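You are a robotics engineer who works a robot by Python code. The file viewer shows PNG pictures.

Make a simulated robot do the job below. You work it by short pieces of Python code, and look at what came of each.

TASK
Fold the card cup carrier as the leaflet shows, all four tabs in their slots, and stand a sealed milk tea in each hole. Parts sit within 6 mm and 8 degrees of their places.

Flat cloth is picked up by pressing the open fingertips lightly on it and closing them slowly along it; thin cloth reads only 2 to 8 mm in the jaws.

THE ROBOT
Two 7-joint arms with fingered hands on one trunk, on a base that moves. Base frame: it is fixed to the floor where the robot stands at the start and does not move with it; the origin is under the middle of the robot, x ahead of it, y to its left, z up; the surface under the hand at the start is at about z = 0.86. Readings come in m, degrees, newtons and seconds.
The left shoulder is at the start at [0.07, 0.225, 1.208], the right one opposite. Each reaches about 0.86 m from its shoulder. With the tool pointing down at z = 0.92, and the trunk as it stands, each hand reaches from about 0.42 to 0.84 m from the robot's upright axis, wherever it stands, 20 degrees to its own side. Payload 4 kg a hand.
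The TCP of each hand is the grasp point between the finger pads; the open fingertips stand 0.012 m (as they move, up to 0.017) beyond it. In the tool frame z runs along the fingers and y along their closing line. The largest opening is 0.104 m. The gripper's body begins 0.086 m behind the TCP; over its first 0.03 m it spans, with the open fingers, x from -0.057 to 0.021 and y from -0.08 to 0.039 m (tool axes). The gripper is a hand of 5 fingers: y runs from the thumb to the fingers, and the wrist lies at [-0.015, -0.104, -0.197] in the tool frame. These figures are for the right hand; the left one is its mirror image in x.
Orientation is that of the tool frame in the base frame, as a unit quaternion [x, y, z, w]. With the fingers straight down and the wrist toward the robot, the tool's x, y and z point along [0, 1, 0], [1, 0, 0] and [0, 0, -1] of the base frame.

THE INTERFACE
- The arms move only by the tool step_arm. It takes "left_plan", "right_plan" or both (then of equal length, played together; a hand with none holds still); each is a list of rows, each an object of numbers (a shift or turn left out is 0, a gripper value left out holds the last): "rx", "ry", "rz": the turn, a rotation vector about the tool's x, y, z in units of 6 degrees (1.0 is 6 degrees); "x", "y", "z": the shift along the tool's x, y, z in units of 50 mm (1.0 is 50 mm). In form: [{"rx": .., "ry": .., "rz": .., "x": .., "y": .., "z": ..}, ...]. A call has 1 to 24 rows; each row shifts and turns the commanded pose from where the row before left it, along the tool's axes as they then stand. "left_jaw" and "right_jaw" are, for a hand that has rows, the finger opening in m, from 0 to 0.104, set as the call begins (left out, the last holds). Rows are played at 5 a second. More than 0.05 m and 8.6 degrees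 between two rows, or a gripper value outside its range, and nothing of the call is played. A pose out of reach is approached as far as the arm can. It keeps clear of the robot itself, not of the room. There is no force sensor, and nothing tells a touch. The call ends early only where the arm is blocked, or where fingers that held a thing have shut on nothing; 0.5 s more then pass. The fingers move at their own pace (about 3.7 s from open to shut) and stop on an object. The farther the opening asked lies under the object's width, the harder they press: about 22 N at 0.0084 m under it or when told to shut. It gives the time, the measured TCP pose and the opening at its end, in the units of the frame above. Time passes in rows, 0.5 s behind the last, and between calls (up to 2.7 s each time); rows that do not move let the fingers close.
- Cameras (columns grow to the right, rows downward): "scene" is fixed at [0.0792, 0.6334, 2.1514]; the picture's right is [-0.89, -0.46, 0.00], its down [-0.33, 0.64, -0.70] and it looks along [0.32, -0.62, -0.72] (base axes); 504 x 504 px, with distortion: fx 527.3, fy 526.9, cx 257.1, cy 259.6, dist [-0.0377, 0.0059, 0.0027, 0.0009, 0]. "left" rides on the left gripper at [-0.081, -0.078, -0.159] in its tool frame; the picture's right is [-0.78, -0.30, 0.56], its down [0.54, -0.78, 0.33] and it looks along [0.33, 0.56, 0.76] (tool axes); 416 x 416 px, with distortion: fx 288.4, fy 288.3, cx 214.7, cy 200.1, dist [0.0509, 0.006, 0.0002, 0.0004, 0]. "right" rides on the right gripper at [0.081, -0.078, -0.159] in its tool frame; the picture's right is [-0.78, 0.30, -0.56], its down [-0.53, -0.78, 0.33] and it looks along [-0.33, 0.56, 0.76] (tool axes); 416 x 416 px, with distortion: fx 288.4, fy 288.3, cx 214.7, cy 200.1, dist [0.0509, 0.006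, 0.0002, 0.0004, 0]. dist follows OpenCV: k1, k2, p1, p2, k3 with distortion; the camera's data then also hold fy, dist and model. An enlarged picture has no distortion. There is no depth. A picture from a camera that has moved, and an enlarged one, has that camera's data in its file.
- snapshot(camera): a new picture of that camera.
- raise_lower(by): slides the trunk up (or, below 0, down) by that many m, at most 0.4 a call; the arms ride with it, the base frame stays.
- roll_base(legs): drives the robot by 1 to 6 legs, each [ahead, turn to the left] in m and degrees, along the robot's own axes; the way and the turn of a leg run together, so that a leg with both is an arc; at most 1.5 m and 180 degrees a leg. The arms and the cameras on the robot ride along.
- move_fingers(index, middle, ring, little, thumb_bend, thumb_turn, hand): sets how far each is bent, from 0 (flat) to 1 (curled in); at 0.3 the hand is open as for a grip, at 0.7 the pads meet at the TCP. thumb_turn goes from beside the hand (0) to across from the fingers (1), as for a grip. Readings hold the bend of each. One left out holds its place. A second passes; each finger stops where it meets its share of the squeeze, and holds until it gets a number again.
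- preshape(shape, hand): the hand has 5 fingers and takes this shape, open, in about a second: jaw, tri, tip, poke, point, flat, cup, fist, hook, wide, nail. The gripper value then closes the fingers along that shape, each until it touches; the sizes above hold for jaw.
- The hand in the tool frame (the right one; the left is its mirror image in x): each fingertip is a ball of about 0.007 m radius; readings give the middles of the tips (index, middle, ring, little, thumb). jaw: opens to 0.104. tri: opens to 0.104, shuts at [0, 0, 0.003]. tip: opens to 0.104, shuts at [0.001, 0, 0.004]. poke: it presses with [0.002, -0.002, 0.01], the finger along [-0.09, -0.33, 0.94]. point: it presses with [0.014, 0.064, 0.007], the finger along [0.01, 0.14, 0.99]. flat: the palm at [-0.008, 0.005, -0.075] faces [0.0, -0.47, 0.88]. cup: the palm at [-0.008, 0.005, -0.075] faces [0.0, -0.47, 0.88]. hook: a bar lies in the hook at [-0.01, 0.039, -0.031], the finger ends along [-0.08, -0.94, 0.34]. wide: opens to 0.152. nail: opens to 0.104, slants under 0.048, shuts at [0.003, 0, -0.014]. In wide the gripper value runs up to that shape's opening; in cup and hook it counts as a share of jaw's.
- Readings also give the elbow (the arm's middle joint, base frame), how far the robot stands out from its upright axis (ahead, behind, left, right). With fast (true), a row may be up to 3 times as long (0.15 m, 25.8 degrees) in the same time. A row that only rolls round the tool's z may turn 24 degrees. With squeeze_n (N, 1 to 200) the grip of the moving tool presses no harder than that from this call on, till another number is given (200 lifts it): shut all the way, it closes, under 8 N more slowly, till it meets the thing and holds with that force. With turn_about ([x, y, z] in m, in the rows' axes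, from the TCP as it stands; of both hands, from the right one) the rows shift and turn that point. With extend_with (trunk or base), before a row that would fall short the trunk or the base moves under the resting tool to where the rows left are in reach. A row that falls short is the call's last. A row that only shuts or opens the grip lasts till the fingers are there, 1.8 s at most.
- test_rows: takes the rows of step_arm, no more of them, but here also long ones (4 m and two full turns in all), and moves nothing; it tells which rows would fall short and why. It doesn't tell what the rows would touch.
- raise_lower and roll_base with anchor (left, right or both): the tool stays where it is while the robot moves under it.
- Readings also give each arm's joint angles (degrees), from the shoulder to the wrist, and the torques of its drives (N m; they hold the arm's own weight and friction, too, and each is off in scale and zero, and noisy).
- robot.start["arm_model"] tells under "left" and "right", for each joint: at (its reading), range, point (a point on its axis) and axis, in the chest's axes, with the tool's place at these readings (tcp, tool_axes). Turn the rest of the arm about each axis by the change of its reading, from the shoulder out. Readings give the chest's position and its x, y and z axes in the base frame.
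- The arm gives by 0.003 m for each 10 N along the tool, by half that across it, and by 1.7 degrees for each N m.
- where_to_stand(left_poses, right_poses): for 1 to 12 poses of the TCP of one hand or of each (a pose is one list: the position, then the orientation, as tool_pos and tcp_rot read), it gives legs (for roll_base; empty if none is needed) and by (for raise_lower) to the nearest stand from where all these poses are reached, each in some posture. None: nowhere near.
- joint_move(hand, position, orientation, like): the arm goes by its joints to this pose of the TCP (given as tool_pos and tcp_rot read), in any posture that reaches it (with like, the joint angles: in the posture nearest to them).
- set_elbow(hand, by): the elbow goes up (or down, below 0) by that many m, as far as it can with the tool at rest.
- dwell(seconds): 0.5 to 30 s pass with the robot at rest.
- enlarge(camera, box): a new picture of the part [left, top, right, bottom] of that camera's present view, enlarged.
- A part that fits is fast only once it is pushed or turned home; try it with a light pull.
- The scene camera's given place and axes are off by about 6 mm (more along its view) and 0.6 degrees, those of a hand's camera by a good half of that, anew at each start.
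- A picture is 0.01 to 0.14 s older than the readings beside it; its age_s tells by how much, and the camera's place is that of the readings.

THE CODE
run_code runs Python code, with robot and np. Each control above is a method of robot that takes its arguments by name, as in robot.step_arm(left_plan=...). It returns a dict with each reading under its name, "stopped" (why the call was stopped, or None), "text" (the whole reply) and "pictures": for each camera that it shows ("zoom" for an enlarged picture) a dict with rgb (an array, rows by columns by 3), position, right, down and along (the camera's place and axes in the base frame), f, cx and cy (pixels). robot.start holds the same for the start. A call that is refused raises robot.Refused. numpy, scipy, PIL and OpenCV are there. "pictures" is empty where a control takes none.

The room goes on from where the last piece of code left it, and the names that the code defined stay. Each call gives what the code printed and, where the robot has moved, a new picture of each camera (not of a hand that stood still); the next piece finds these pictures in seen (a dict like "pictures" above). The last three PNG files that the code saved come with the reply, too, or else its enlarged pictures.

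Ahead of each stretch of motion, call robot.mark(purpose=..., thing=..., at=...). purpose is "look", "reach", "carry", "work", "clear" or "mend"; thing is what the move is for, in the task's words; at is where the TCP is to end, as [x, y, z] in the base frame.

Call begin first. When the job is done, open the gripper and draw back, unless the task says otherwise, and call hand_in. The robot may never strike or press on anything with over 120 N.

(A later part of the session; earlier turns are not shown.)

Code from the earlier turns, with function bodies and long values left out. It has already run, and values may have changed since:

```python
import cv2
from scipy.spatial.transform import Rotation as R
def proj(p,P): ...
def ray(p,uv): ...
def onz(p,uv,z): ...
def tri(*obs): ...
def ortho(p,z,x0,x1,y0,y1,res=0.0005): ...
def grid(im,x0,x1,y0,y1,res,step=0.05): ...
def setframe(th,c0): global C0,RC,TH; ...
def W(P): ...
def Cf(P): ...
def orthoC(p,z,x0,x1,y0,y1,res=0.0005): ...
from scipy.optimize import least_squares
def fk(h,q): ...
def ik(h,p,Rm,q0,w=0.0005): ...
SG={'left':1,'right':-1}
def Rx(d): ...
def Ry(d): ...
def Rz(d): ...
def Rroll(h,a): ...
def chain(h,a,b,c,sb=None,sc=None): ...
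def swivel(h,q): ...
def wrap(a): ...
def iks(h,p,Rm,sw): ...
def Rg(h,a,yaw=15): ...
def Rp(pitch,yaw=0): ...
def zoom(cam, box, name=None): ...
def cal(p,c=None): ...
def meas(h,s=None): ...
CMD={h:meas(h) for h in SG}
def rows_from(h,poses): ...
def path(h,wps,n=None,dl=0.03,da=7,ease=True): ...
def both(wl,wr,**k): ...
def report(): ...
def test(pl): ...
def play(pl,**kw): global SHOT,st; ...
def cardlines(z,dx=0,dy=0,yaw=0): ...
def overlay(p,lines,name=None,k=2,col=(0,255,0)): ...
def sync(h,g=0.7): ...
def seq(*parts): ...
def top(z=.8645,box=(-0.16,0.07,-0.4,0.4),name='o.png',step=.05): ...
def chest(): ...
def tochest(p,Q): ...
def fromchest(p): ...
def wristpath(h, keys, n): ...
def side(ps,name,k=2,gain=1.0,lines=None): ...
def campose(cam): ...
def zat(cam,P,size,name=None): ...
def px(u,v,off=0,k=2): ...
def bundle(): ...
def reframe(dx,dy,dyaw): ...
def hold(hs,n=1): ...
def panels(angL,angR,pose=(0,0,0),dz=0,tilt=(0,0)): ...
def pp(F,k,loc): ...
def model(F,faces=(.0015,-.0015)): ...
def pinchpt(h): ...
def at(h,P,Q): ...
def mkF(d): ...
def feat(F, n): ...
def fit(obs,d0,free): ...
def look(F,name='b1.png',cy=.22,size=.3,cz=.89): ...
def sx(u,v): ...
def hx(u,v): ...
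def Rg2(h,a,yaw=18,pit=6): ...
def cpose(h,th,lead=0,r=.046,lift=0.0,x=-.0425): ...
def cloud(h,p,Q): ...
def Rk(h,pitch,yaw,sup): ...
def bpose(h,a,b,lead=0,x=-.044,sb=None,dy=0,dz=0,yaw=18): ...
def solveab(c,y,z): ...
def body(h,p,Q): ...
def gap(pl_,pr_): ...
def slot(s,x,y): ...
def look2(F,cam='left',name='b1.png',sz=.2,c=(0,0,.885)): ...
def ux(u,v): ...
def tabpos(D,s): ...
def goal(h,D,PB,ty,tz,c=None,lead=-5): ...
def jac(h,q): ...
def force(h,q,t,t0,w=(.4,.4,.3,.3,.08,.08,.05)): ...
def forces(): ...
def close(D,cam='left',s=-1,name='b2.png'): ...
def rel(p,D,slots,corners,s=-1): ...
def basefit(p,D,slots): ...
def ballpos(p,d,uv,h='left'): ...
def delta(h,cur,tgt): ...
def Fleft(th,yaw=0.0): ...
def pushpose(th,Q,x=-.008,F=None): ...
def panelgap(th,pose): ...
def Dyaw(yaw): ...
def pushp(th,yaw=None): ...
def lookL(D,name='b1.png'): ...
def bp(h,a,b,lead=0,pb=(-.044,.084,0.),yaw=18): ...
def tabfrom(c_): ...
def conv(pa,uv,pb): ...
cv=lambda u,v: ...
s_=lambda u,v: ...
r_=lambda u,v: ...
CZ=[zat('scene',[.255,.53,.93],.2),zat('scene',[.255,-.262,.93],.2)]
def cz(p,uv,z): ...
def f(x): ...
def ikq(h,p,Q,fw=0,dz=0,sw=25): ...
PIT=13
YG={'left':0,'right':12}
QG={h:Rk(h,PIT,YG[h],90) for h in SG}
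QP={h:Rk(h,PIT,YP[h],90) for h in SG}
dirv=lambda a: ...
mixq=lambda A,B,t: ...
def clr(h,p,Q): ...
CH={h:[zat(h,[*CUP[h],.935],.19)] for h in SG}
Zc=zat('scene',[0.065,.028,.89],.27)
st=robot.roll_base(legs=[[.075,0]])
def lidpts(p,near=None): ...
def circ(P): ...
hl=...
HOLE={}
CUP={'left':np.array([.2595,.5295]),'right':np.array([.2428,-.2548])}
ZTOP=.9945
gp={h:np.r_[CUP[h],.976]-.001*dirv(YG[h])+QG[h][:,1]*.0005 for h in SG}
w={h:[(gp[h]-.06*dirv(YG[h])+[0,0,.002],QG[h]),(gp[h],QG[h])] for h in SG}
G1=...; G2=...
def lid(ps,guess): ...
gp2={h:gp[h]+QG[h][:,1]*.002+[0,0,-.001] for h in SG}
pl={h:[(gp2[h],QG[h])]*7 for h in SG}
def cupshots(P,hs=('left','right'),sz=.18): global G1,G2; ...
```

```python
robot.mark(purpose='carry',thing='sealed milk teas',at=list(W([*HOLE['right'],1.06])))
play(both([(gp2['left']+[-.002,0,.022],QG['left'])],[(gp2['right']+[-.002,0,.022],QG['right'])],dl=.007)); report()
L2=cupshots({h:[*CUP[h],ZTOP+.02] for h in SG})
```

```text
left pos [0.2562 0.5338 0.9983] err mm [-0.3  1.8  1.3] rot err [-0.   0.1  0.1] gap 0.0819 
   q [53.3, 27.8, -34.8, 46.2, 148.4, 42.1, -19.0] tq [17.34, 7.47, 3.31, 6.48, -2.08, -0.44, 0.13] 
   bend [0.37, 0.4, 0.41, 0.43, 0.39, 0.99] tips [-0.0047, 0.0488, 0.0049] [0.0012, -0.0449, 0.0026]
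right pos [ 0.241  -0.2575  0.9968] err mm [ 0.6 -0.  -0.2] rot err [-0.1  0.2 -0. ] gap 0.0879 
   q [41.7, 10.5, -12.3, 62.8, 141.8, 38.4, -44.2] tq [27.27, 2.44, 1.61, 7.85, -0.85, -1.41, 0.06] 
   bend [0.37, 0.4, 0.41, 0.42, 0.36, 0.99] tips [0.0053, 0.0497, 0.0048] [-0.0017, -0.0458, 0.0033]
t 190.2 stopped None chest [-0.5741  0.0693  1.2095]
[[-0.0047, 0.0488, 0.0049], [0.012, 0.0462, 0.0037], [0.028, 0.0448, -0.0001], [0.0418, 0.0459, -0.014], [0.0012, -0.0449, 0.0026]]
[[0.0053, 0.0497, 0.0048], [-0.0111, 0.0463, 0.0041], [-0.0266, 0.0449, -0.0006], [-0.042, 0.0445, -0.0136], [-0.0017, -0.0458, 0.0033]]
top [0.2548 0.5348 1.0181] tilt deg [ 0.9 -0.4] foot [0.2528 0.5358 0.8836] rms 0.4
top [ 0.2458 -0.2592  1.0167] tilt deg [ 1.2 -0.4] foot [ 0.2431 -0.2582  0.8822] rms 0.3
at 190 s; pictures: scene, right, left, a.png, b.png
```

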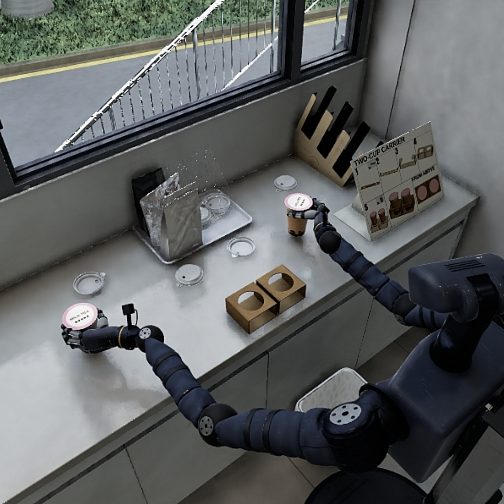

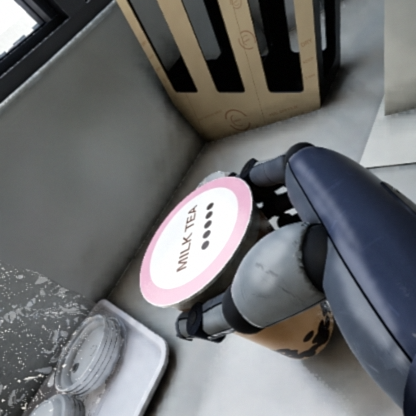

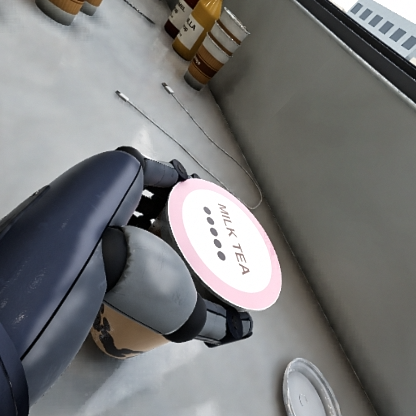

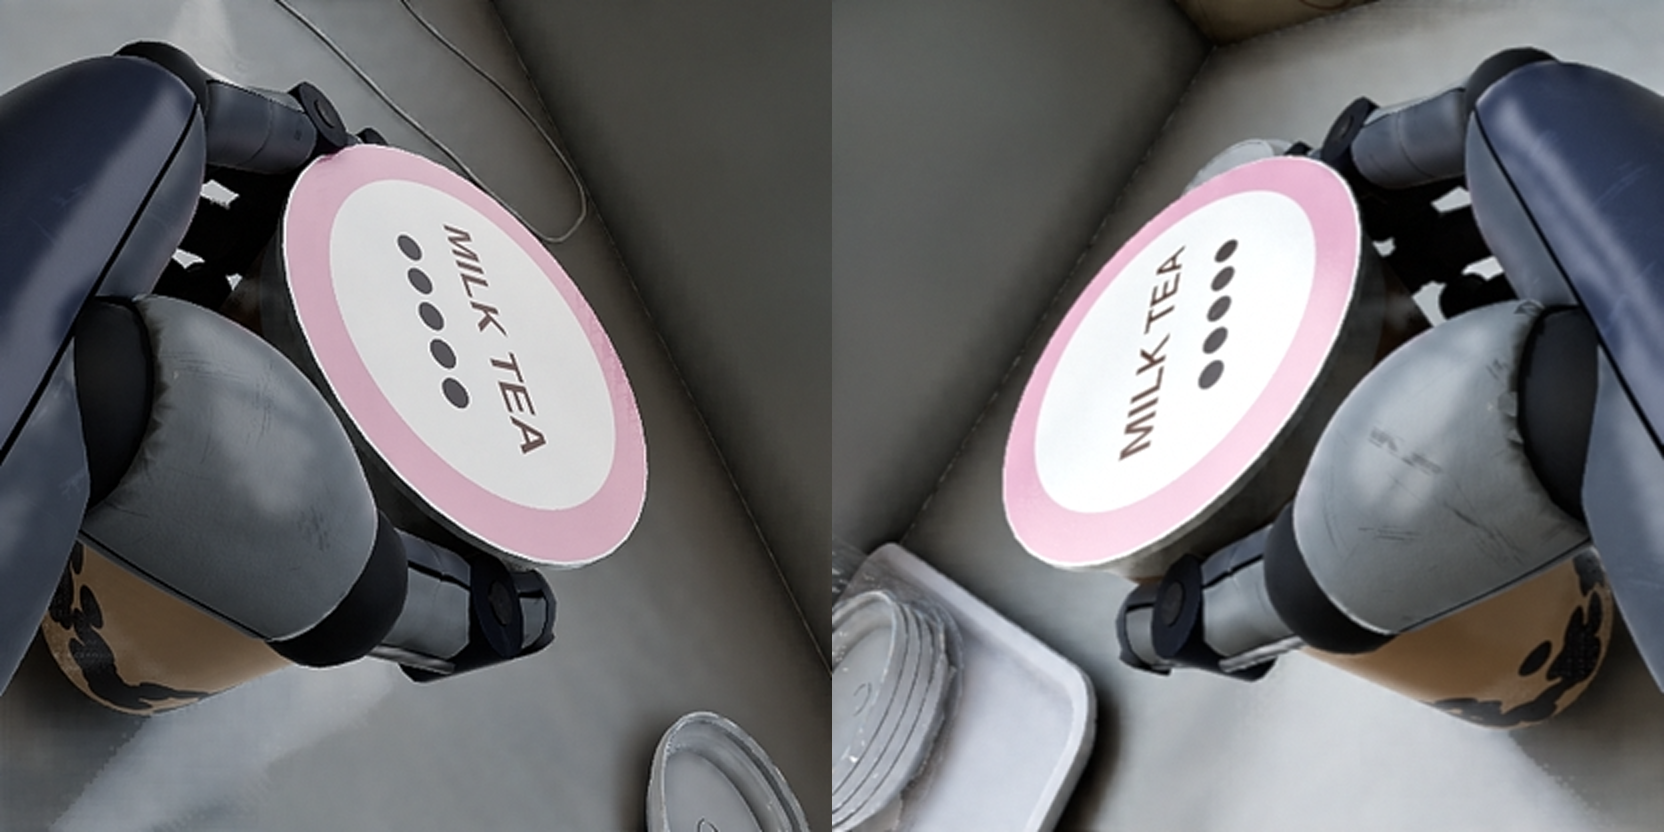

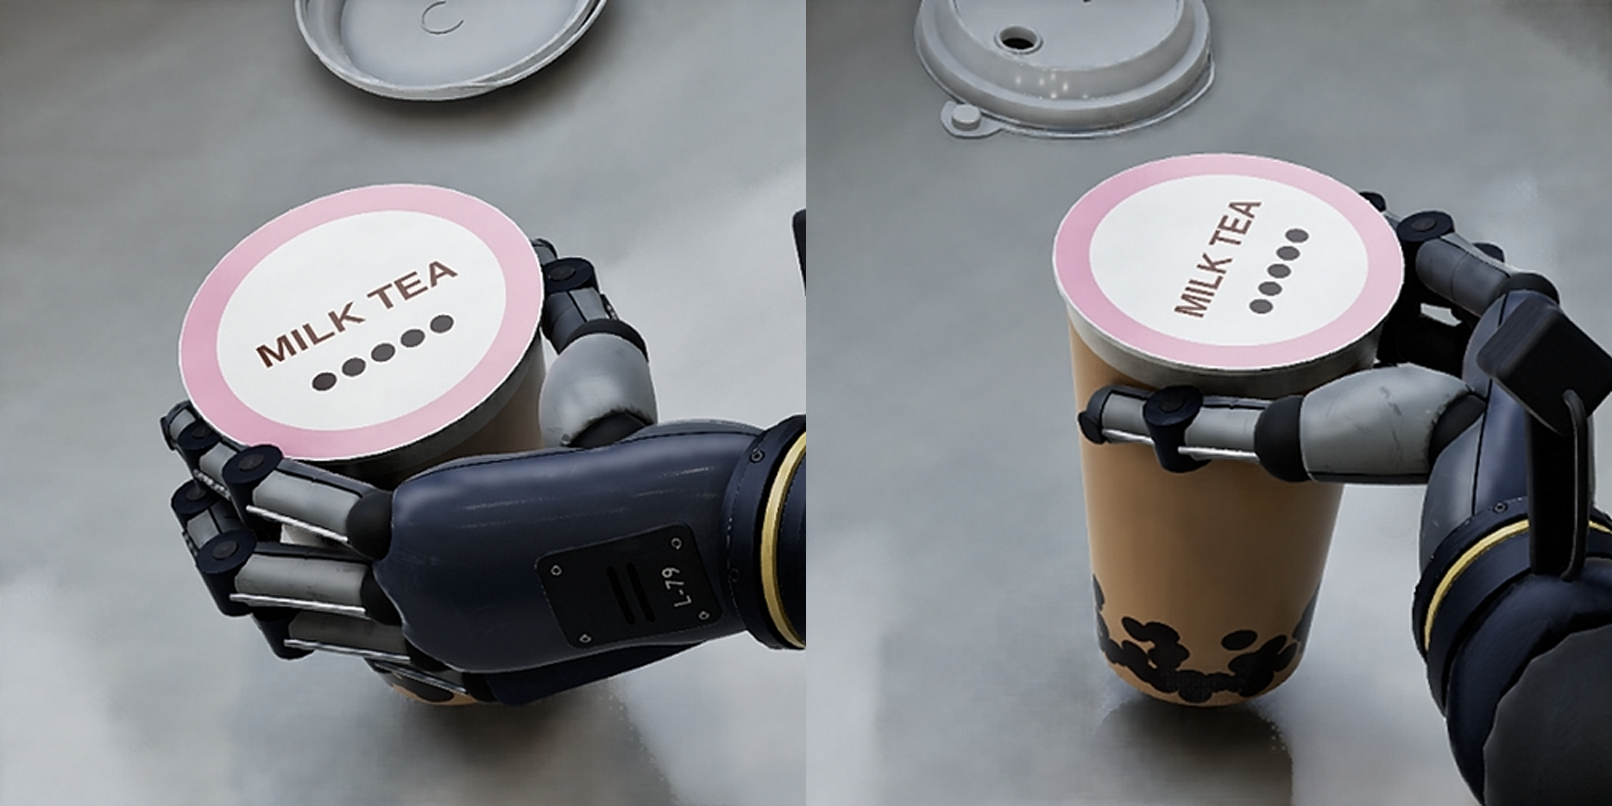

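```python
def inhand(h,L):
    p,Q=meas(h); return Q.T@(L[0]-p),Q.T@L[1]
IH={h:inhand(h,L2[h]) for h in SG}
def cuppose(h,xy,zfoot,Q,g=1.0):
    t,n=IH[h]; nw=Q@n; Q2=R.from_rotvec(g*np.cross(nw,[0,0,1.])).as_matrix()@Q
    return np.r_[xy,zfoot+.04]-Q2@(t-.0945*n),Q2
ovR=cuppose('right',HOLE['right'],.941,QP['right'],.6)
waitL=(np.array([.11,.29,1.035]),mixq(QG['left'],QP['left'],.5))
pl=both([waitL],[([.185,-.17,1.052],mixq(QG['right'],ovR[1],.35)),ovR],dl=.022)
robot.mark(purpose='carry',thing='sealed milk tea',at=list(W(ovR[0])))
print(len(pl['left']),ovR[0])
if 'every row is in reach' in test(pl):
    play(pl); report()
    L3=cupshots({h:CMD[h][0]+CMD[h][1]@IH[h][0] for h in SG},sz=.22)
    Z=[zat('scene',[.066,0,.97],.3)]; side(Z,'c.png',k=2,gain=1.2)
```

```text
17 [ 0.0625 -0.0301  1.0555]
every row is in reach
left fingertips at the last pose, as now bent (base frame): [[0.713, -0.066, 1.038], [0.708, -0.065, 1.022], [0.701, -0.062, 1.007], [0.687, -0.051, 0.997], [0.652, -0.138, 1.033]]
right fingertips at the last pose, as now bent (base frame): [[0.518, -0.424, 1.059], [0.513, -0.421, 1.044], [0.505, -0.421, 1.029], [0.49, -0.423, 1.017], [0.504, -0.33, 1.052]]
left pos [0.1101 0.2917 1.0358] err mm [0.1 1.7 0.8] rot err [0.  0.1 0. ] gap 0.0813 
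   q [33.3, 29.4, -38.9, 104.7, 153.2, 73.6, -33.1] tq [12.93, 5.05, 5.46, 6.11, -2.6, -0.86, 0.13] 
   bend [0.37, 0.4, 0.41, 0.43, 0.39, 0.99] tips [-0.0052, 0.0487, 0.004] [0.0012, -0.0449, 0.0026]
right pos [ 0.064  -0.0296  1.0542] err mm [ 1.5  0.4 -1.3] rot err [-0.   0.5  0.2] gap 0.0868 
   q [26.5, 13.2, -35.7, 112.3, 151.2, 67.4, -51.2] tq [20.15, -0.41, 3.59, 6.36, -1.21, -1.86, 0.07] 
   bend [0.38, 0.4, 0.42, 0.42, 0.36, 0.99] tips [0.0058, 0.0476, 0.0052] [-0.0013, -0.0459, 0.0036]
t 194.1 stopped None chest [-0.5742  0.0693  1.209 ]
[[-0.0052, 0.0487, 0.004], [0.0117, 0.046, 0.0038], [0.0284, 0.0454, 0.0013], [0.0418, 0.0459, -0.014], [0.0012, -0.0449, 0.0026]]
[[0.0058, 0.0476, 0.0052], [-0.0125, 0.0462, 0.0044], [-0.0268, 0.0445, -0.0003], [-0.0418, 0.0455, -0.0137], [-0.0013, -0.0459, 0.0036]]
top [0.1096 0.2935 1.0568] tilt deg [ 0.7 -0.1] foot [0.1081 0.2939 0.9223] rms 0.65
top [ 0.0665 -0.0289  1.0767] tilt deg [ 0.5 -0.9] foot [ 0.0652 -0.0269  0.9423] rms 0.61
at 194 s; pictures: scene, right, left, a.png, b.png, c.png
```

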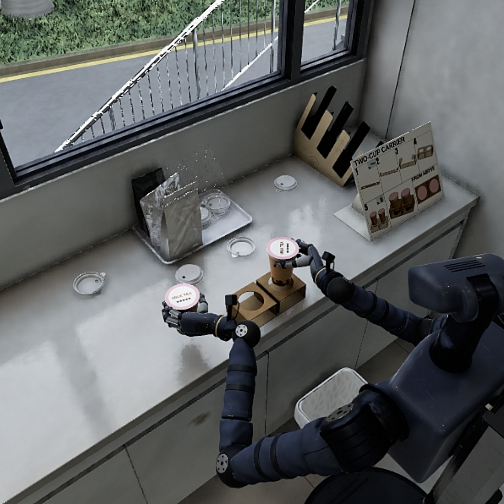

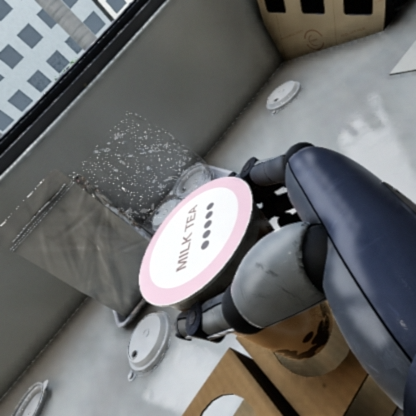

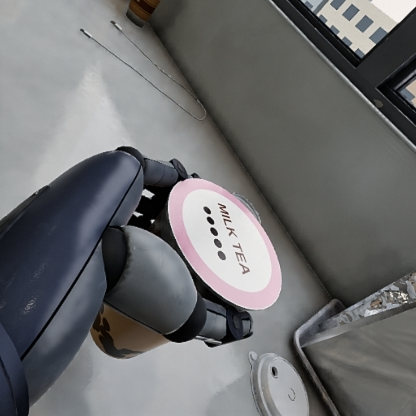

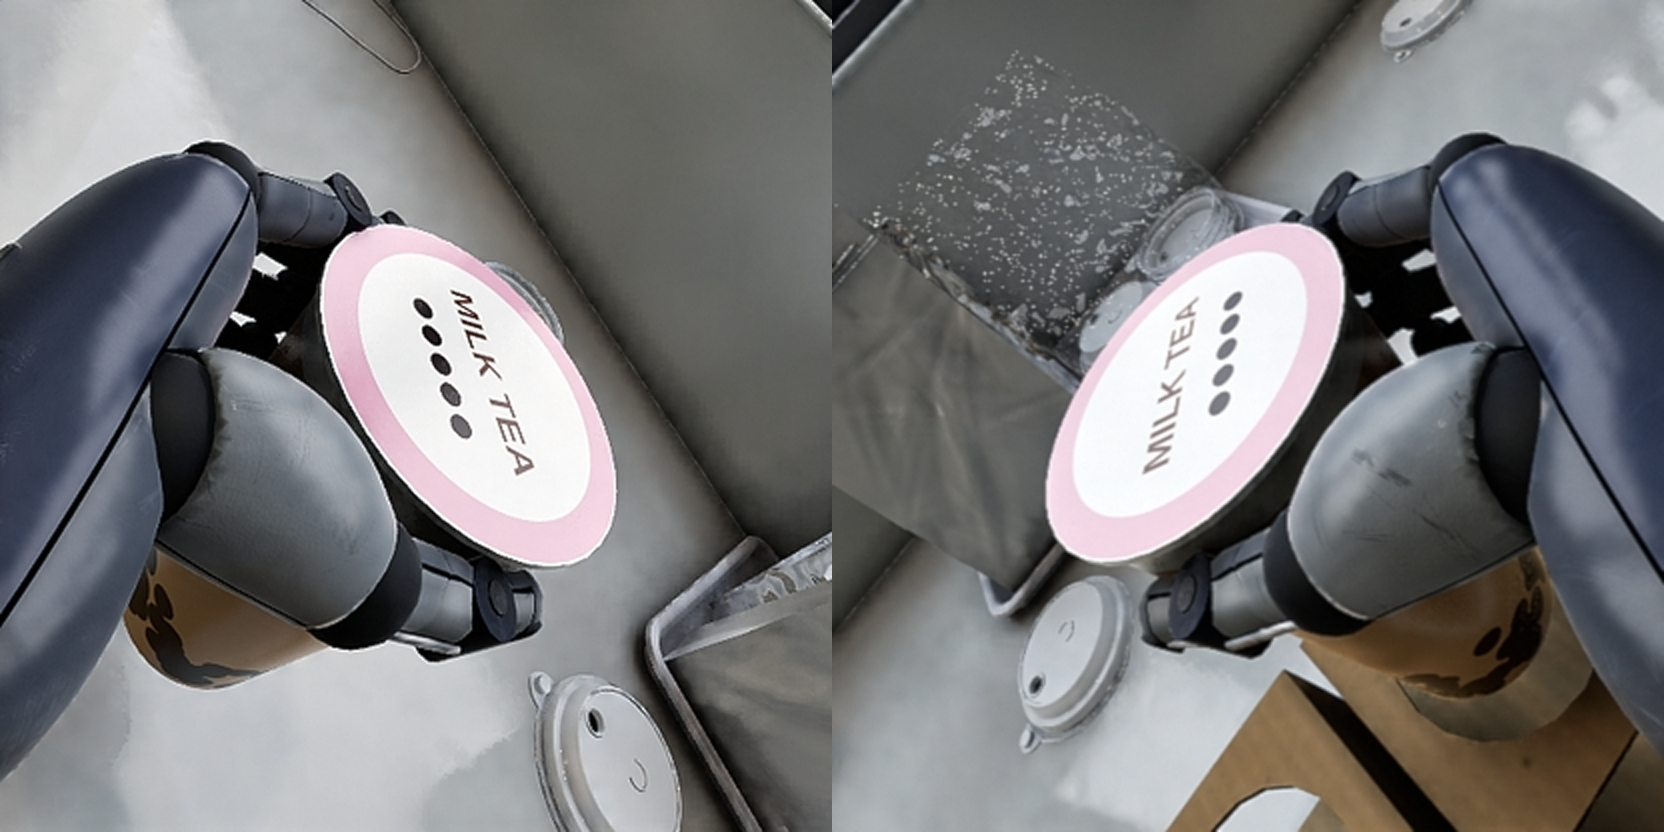

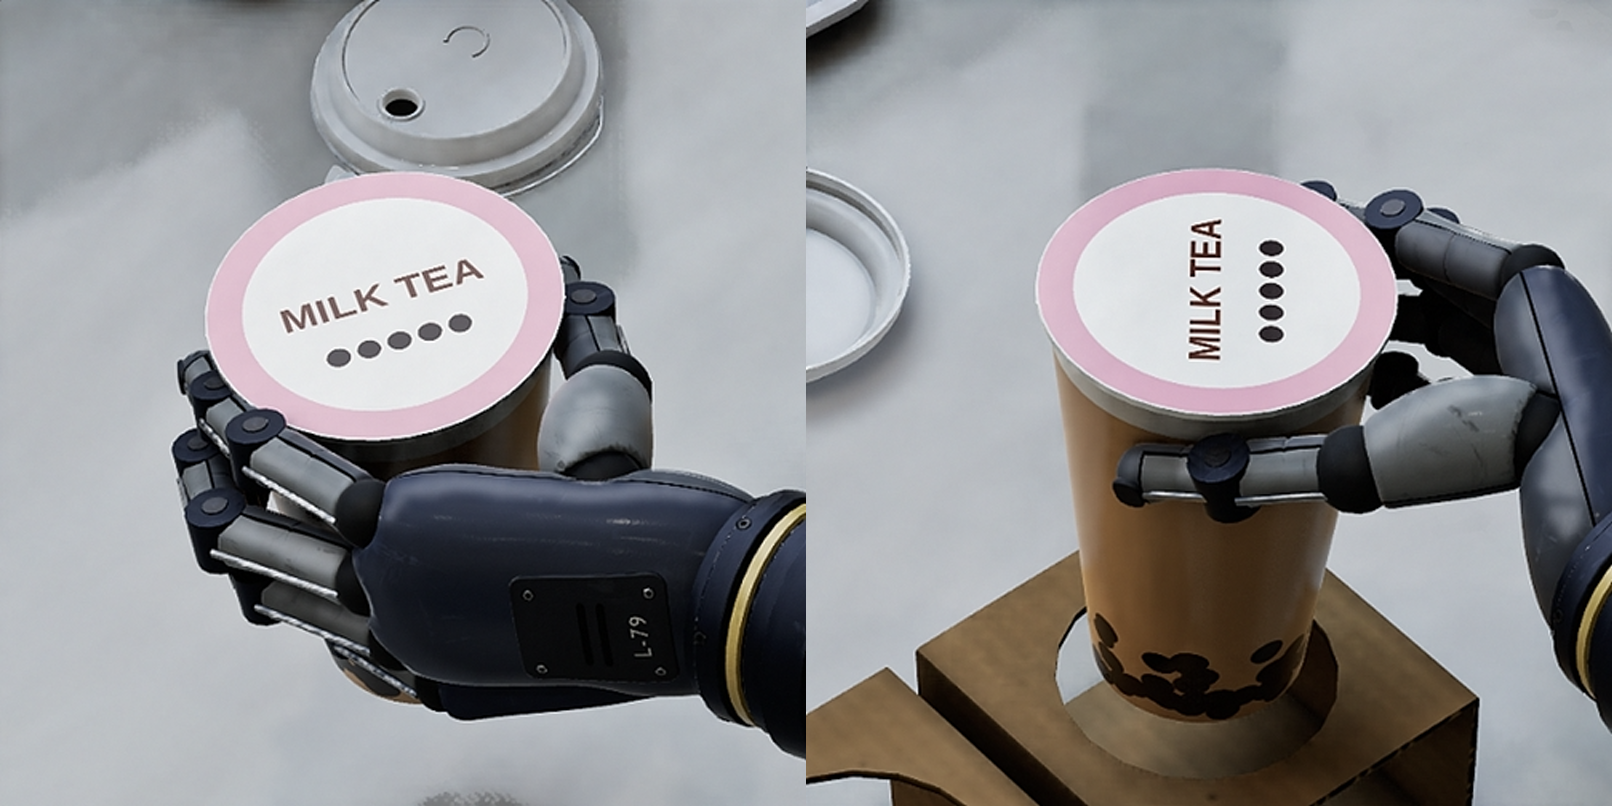

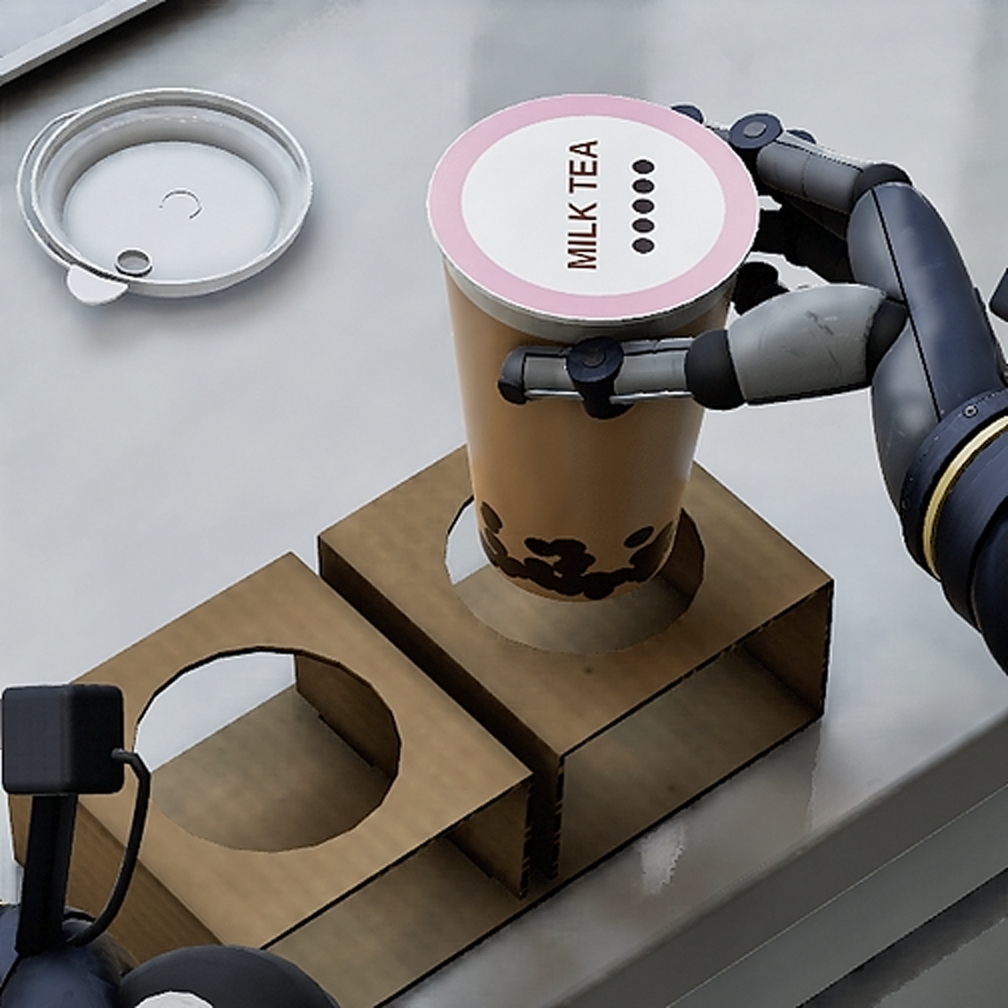

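```python
p,Q=CMD['right']; tg=p+[0,-.002,-.071]
robot.mark(purpose='carry',thing='sealed milk tea',at=list(W(tg-[0,0,.008])))
play({'right':path('right',[(p+[0,-.002,-.02],Q),(tg,Q)],n=8)}); report()
TR0=np.array(st['right_joint torques'])
L4=cupshots({'right':CMD['right'][0]+Q@IH['right'][0]},hs=('right',),sz=.22)
Z=[zat('scene',[.066,-.01,.93],.22),zat('right',[.04,-.02,.926],.1)]; side(Z,'b.png',k=1.8,gain=1.5)
```

```text
left pos [0.1102 0.2915 1.0368] err mm [0.2 1.5 1.8] rot err [0.  0.1 0. ] gap 0.0813 
   q [33.4, 29.4, -38.9, 104.7, 153.3, 73.6, -33.2] tq [13.02, 4.54, 5.38, 6.4, -2.67, -0.78, 0.1] 
   bend [0.37, 0.4, 0.41, 0.43, 0.39, 0.99] tips [-0.0052, 0.0487, 0.004] [0.0012, -0.0449, 0.0026]
right pos [ 0.061  -0.0315  0.9846] err mm [-1.5  0.6  0.1] rot err [0.1 0.4 0.2] gap 0.0869 
   q [19.9, 14.2, -36.9, 106.5, 143.5, 58.5, -42.7] tq [18.27, -0.68, 3.4, 7.06, -1.31, -1.51, 0.13] 
   bend [0.38, 0.4, 0.42, 0.42, 0.36, 0.99] tips [0.0058, 0.0476, 0.0052] [-0.0013, -0.0459, 0.0036]
t 196.2 stopped None chest [-0.5744  0.0691  1.209 ]
[[0.0058, 0.0476, 0.0052], [-0.0125, 0.0462, 0.0044], [-0.0268, 0.0445, -0.0003], [-0.0418, 0.0455, -0.0137], [-0.0013, -0.0459, 0.0036]]
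top [ 0.0634 -0.0308  1.0066] tilt deg [ 0.5 -1. ] foot [ 0.0623 -0.0285  0.8721] rms 0.4
at 196 s; pictures: scene, right, a.png, b.png
```

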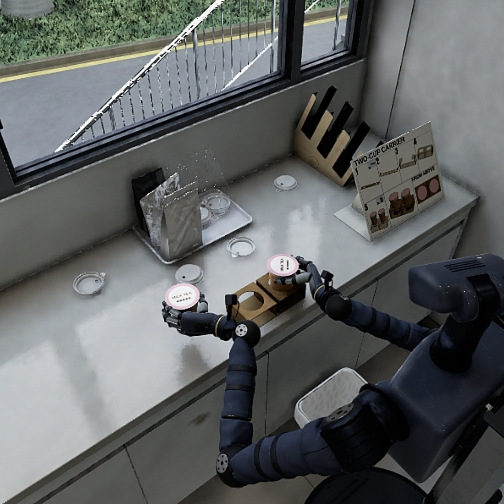

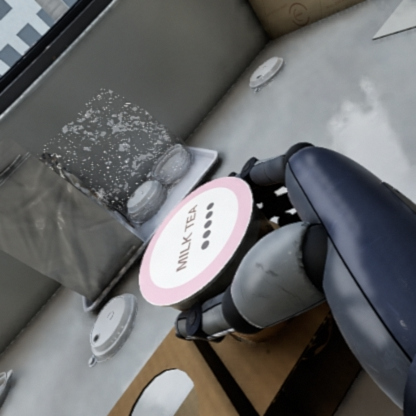

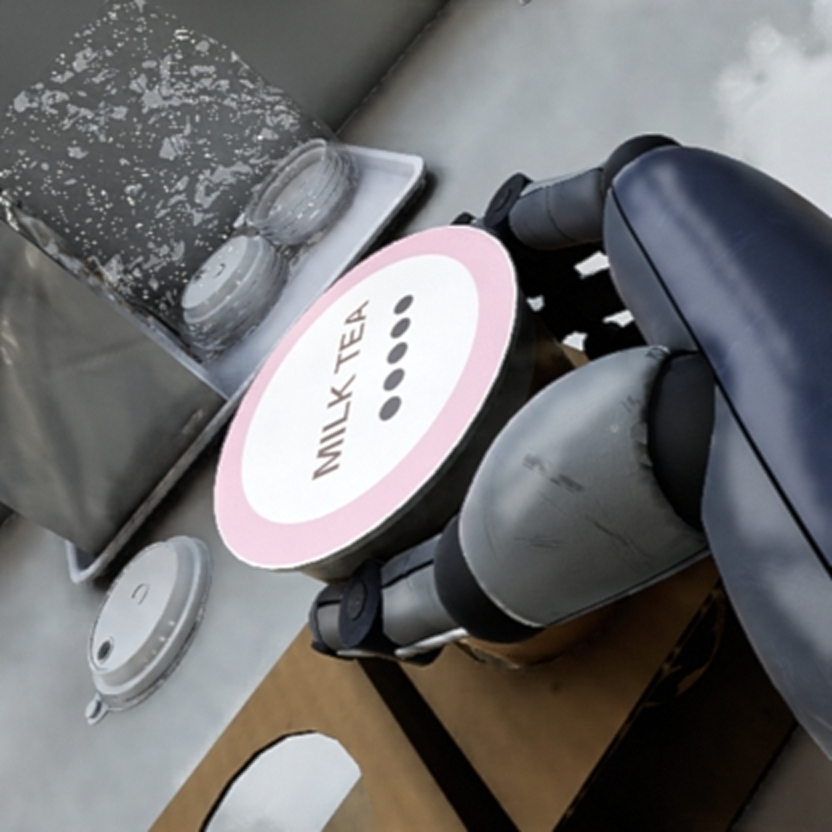

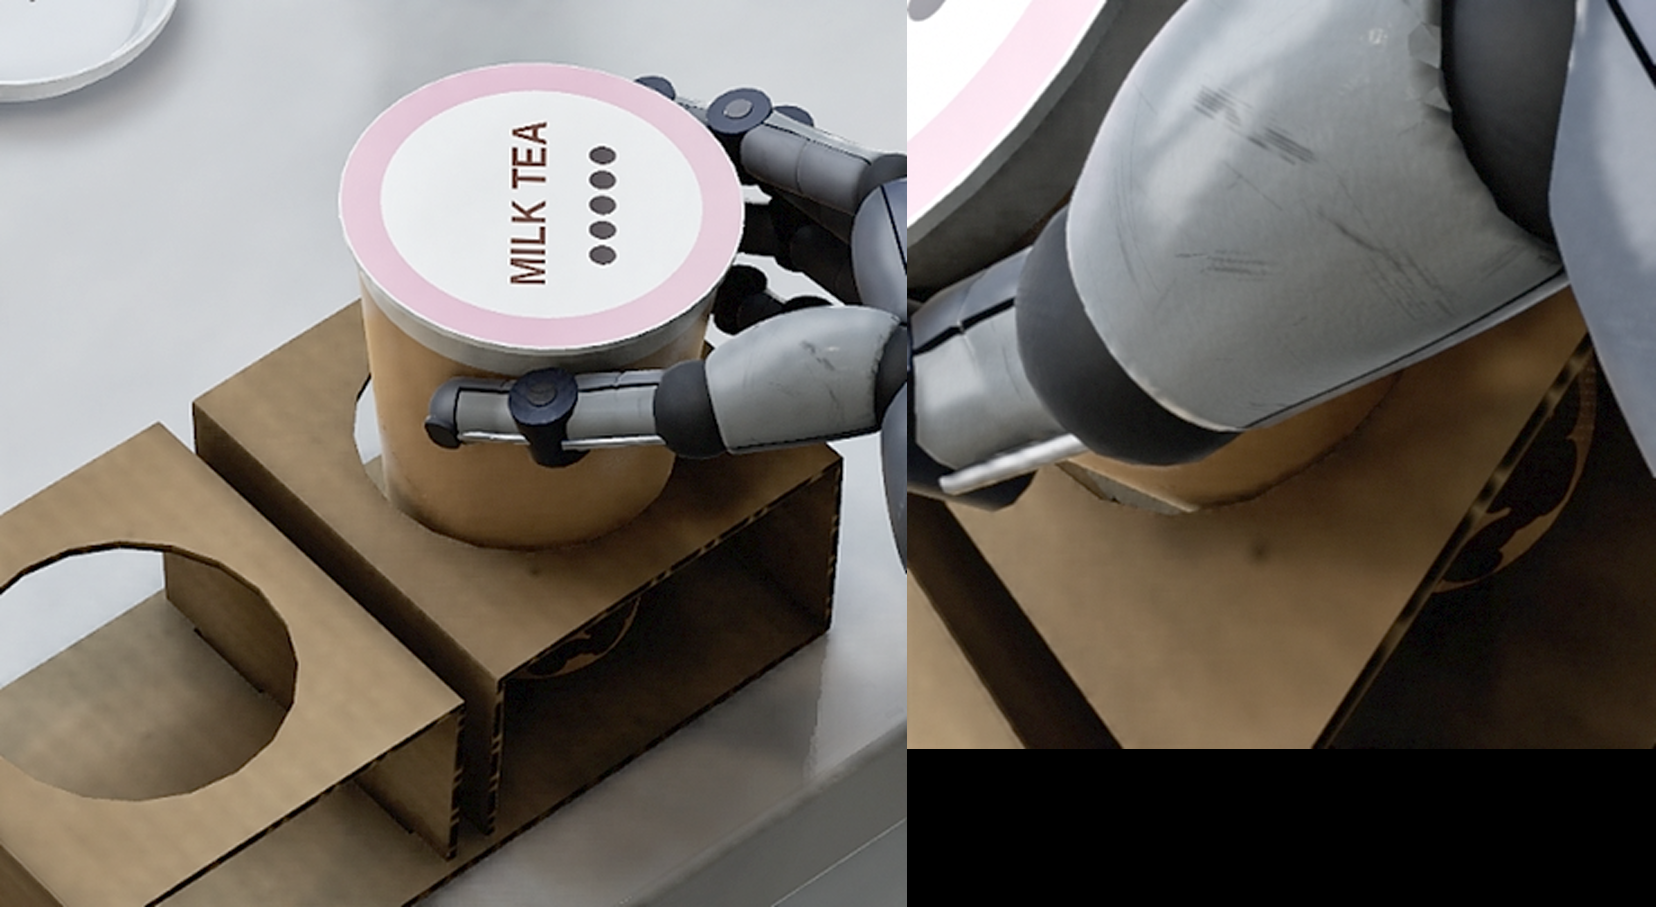

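```python
p,Q=CMD['right']; tg=p+[.003,-.0003,-.0108]
robot.mark(purpose='carry',thing='sealed milk tea',at=list(W(tg)))
play({'right':path('right',[(p+[.0026,0,-.004],Q),(tg,Q)],n=5)}); report(); forces()
L4=cupshots({'right':CMD['right'][0]+Q@IH['right'][0]},hs=('right',),sz=.22)
Z=[zat('scene',[.066,-.01,.93],.22),zat('right',[.04,-.02,.926],.1)]; side(Z,'a.png',k=1.8,gain=1.5)
```

```text
left pos [0.1097 0.2917 1.0372] err mm [-0.3  1.7  2.2] rot err [-0.1  0.1 -0.1] gap 0.081 
   q [33.4, 29.4, -38.9, 104.7, 153.3, 73.6, -33.2] tq [12.88, 4.48, 5.38, 6.34, -2.7, -0.81, 0.11] 
   bend [0.37, 0.4, 0.41, 0.43, 0.4, 0.99] tips [-0.0052, 0.0487, 0.004] [-0.0003, -0.0454, 0.0034]
right pos [ 0.0648 -0.0331  0.9748] err mm [-0.7 -0.7  1.1] rot err [-0.1  0.3  0.2] gap 0.0867 
   q [19.7, 14.2, -36.8, 104.7, 142.5, 56.8, -41.3] tq [15.32, 0.32, 2.93, 5.68, -0.89, -0.99, 0.09] 
   bend [0.38, 0.4, 0.42, 0.42, 0.36, 0.99] tips [0.0062, 0.0478, 0.0046] [0.0005, -0.046, 0.0037]
t 197.6 stopped None chest [-0.5747  0.0692  1.2082]
F on left [-5.4 -1.8 -8.3] F on right [2.4 0.8 3.3]
[[0.0062, 0.0478, 0.0046], [-0.0104, 0.0458, 0.0041], [-0.0268, 0.0445, -0.0003], [-0.0418, 0.0455, -0.0137], [0.0005, -0.046, 0.0037]]
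Traceback (most recent call last):
  File "code114", line 4, in <module>
    L4=cupshots({'right':CMD['right'][0]+Q@IH['right'][0]},hs=('right',),sz=.22)
  File "code110", line 21, in cupshots
    return {h:lid([G1[h],G2[h]],P[h]) for h in hs}
              ~~~^^^^^^^^^^^^^^^^^^^^
  File "code110", line 2, in lid
    pts=[lidpts(p,guess) for p in ps]
         ~~~~~~^^^^^^^^^
  File "code108", line 7, in lidpts
    u=proj(cal(p),W(near)); return min(cand,key=lambda c:np.linalg.norm(c.mean(0)-u))[::6]
                                   ~~~^^^^^^^^^^^^^^^^^^^^^^^^^^^^^^^^^^^^^^^^^^^^^^^
ValueError: min() iterable argument is empty
at 198 s; pictures: scene, right, a.png, b.png
```

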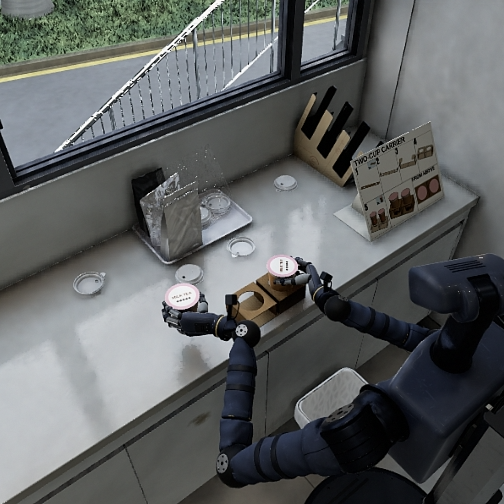

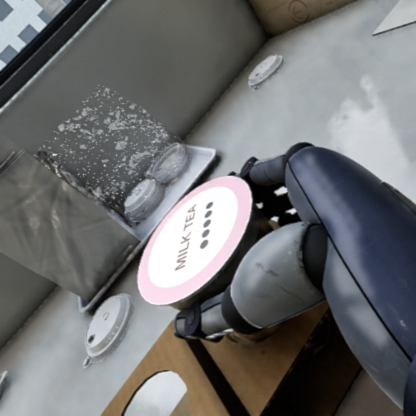

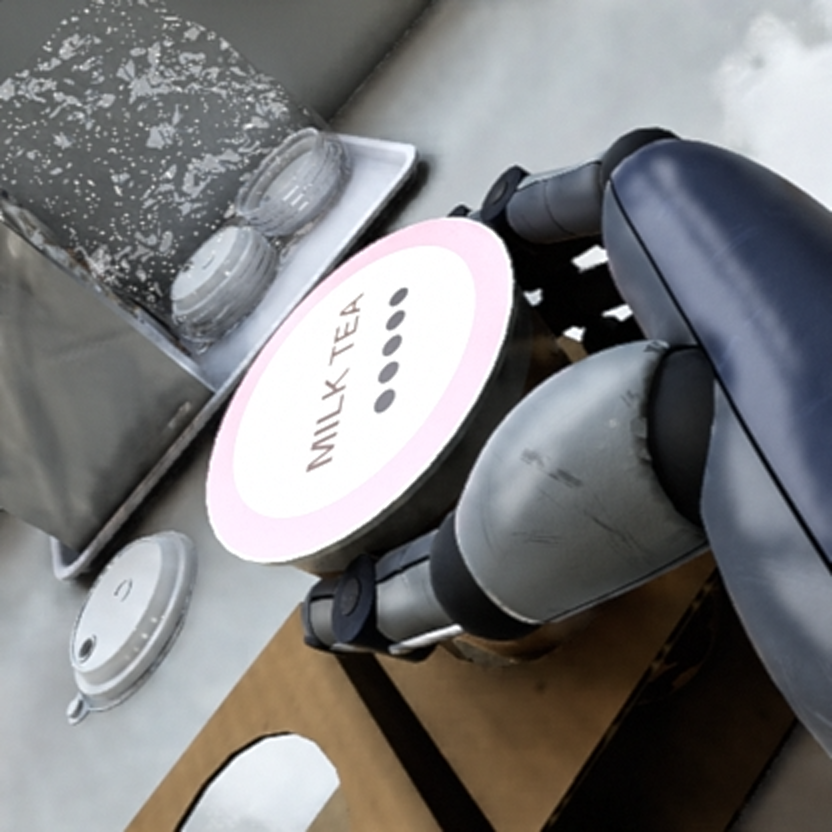

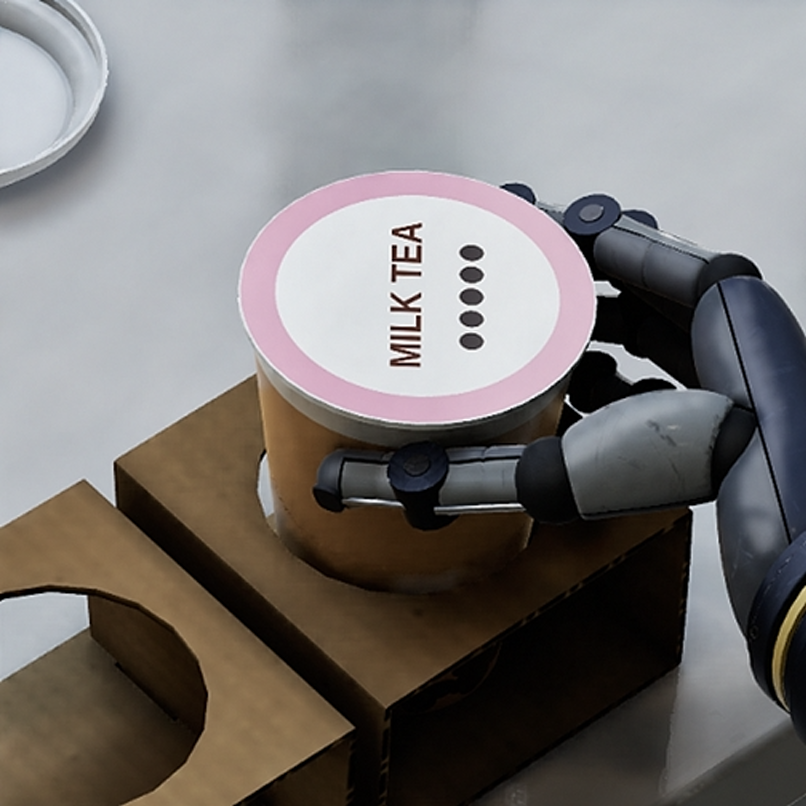

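```python
def lidpts(p,near=None):
    a=cv2.GaussianBlur(p['rgb'].astype(np.float32),(0,0),.8); r_,g_,b_=a[...,0],a[...,1],a[...,2]
    s=np.minimum((r_-g_)/(g_+10)/.18,(b_-g_)/(g_+10)/.09); u=proj(cal(p),W(near))
    for th in (.5,.35,.22,.12):
        m=((s>th)&(g_>60)).astype(np.uint8)
        cs,hi=cv2.findContours(m,cv2.RETR_CCOMP,cv2.CHAIN_APPROX_NONE)
        cand=[c[:,0].astype(float) for c,k in zip(cs,hi[0]) if k[3]>=0 and cv2.contourArea(c)>500 and np.linalg.norm(c[:,0].mean(0)-u)<60]
        if cand: return max(cand,key=len)[::6]
p,Q=CMD['right']; restR=(np.array([-.04,-.13,1.0]),Rk('right',PIT,38,90))
robot.mark(purpose='clear',thing='sealed milk tea',at=list(W(restR[0])))
p1=p+Q[:,1]*.001
pl=seq(lambda:{'right':[(p1,Q)]*5},lambda:{'right':path('right',[(p1-.03*dirv(30)+[0,0,.002],Q),(p1-.065*dirv(30)+[0,0,.006],Q),restR],dl=.02)})
play(pl,right_jaw=.104); report()
Z=[zat('scene',[.066,.02,.93],.28),zat('right',[.066,-.02,.93],.25)]; side(Z,'a.png',k=1.8,gain=1.4)
LR=lid(Z,[.066,-.031,.998])
```

```text
left pos [0.1095 0.2918 1.0372] err mm [-0.5  1.8  2.2] rot err [-0.1  0.1 -0.1] gap 0.081 
   q [33.4, 29.4, -38.9, 104.7, 153.3, 73.6, -33.2] tq [13.3, 3.83, 5.4, 6.49, -2.67, -0.74, 0.1] 
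   bend [0.37, 0.4, 0.41, 0.43, 0.4, 0.99] tips [-0.0052, 0.0487, 0.004] [0.0001, -0.045, 0.0026]
right pos [-0.0418 -0.1285  1.0002] err mm [-1.8  1.5  0.2] rot err [-0.   0.4  0.2] gap 0.0974 
   q [2.6, 41.3, -26.4, 130.4, 159.0, 51.7, -39.8] tq [9.54, 4.52, 3.3, 4.59, -0.78, -0.59, -0.15] 
   bend [0.3, 0.3, 0.3, 0.3, 0.28, 0.98] tips [0.0056, 0.0594, 0.0029] [-0.0009, -0.0591, 0.0017]
t 200.9 stopped None chest [-0.5748  0.0693  1.2081]
top [ 0.0649 -0.0291  0.9984] tilt deg [ 0.1 -0.4] foot [ 0.0646 -0.0283  0.8639] rms 0.32
at 201 s; pictures: scene, right, a.png
```

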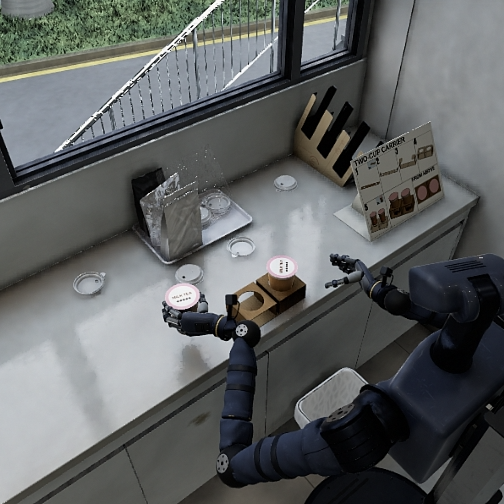

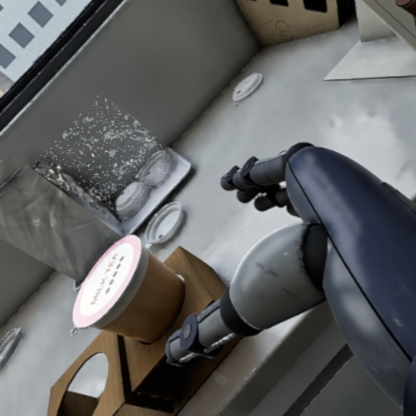

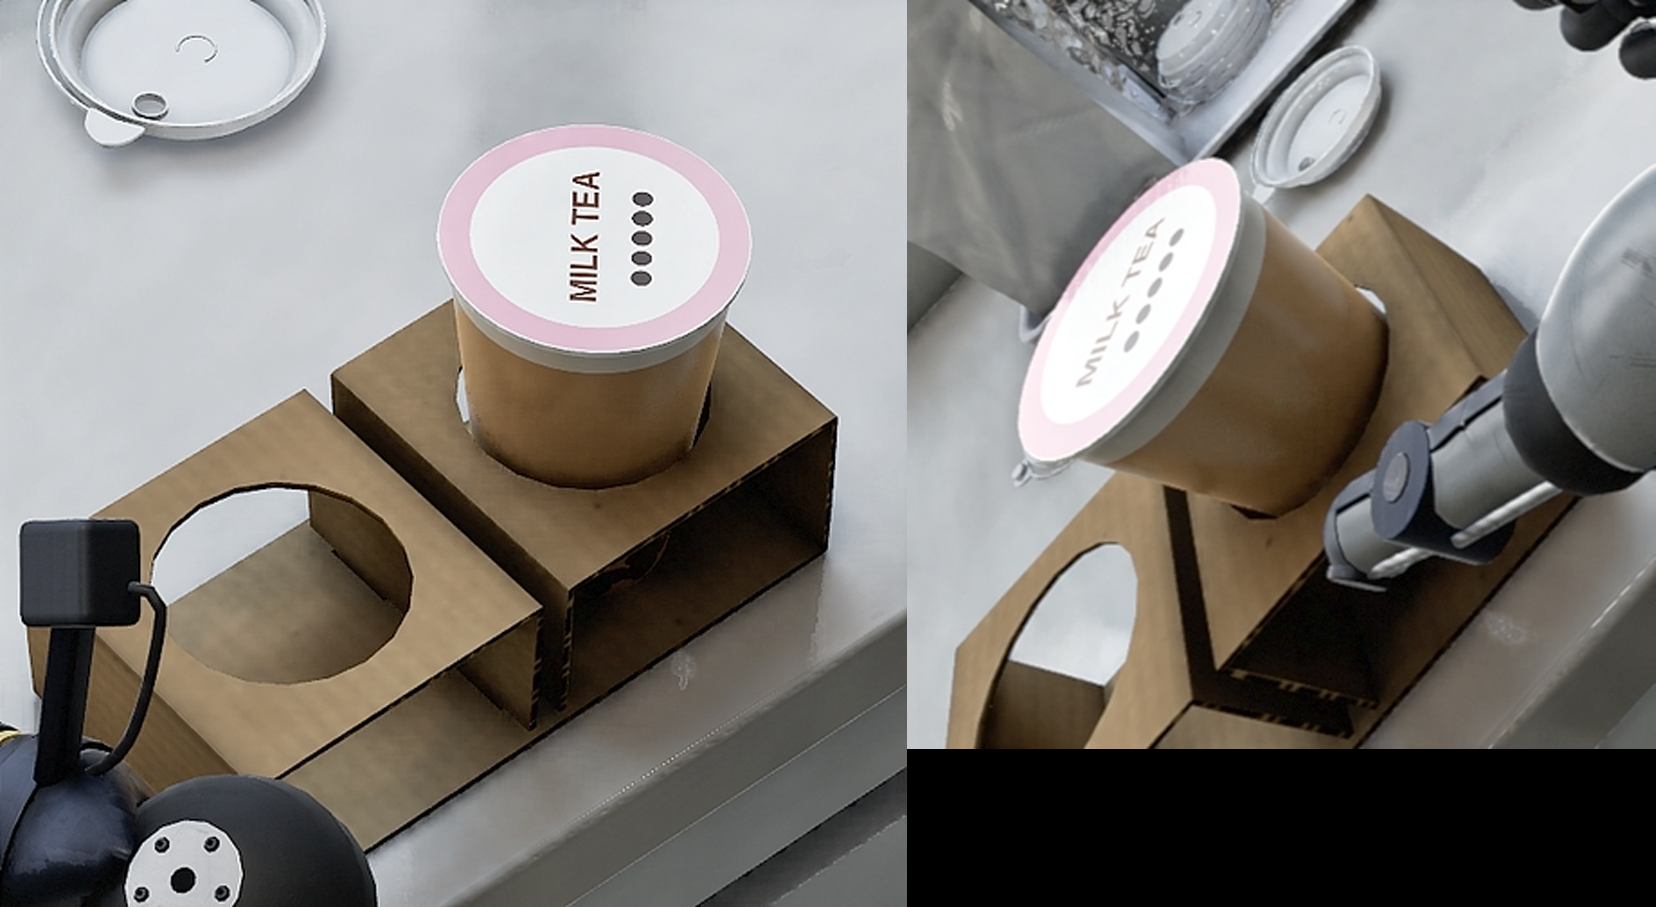

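```python
c=circ(np.array([cz(Z[0],px(*u,0,1.8),.9263) for u in [(163,640),(193,665),(238,681),(286,683),(335,672),(376,647),(404,613),(413,574),(401,536),(369,505),(323,487),(269,482),(214,494),(174,523)]])); print(c)
HOLE['left']=(c[0][:2]+HOLE['left'])/2-[0,.001]
ovL=cuppose('left',HOLE['left'],.941,QP['left'],.6); ovL=(ovL[0]-[0,.001,0],ovL[1])
pl={'left':path('left',[([.09,.205,1.056],mixq(CMD['left'][1],ovL[1],.45)),ovL],dl=.022)}
print(ovL[0],gap(ovL,CMD['right']))
robot.mark(purpose='carry',thing='sealed milk tea',at=list(W(ovL[0])))
if 'every row is in reach' in test(pl):
    play(pl); report()
    L5=cupshots({'left':CMD['left'][0]+CMD['left'][1]@IH['left'][0]},hs=('left',),sz=.22)
    Z=[zat('scene',[.066,.07,.97],.3),zat('right',[.066,.09,.96],.2)]; side(Z,'b.png',k=1.8,gain=1.3)
```

```text
(array([0.0663, 0.0909, 0.0397]), 0.85)
[0.067  0.0866 1.0557] (np.float64(0.178), (np.int64(15), np.int64(8)))
every row is in reach
left fingertips at the last pose, as now bent (base frame): [[0.6, -0.246, 1.059], [0.595, -0.244, 1.042], [0.59, -0.24, 1.027], [0.58, -0.226, 1.017], [0.523, -0.3, 1.055]]
left pos [0.0688 0.0845 1.0545] err mm [ 1.8 -2.1 -1.2] rot err [0.  0.4 0.2] gap 0.082 
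   q [38.0, 11.8, -51.8, 105.4, 148.5, 78.9, -37.6] tq [12.83, -2.74, 4.39, 6.85, -2.62, -0.95, 0.09] 
   bend [0.37, 0.4, 0.41, 0.43, 0.4, 0.99] tips [-0.0052, 0.0487, 0.004] [0.0004, -0.0446, 0.003]
right pos [-0.0403 -0.1283  1.0018] err mm [-0.3  1.7  1.8] rot err [-0.   0.4  0.2] gap 0.0974 
   q [2.6, 41.3, -26.4, 130.4, 159.0, 51.7, -39.8] tq [8.73, 5.0, 3.65, 4.7, -0.72, -0.68, -0.09] 
   bend [0.3, 0.3, 0.3, 0.3, 0.28, 0.98] tips [0.0056, 0.0594, 0.0029] [-0.0009, -0.0591, 0.0017]
t 205.1 stopped None chest [-0.5749  0.0689  1.2085]
[[-0.0052, 0.0487, 0.004], [0.0121, 0.0462, 0.0056], [0.0275, 0.0454, 0.0], [0.0418, 0.0459, -0.014], [0.0004, -0.0446, 0.003]]
top [0.0665 0.0883 1.0772] tilt deg [0.4 0. ] foot [0.0655 0.0883 0.9427] rms 0.36
at 206 s; pictures: scene, left, a.png, b.png
```

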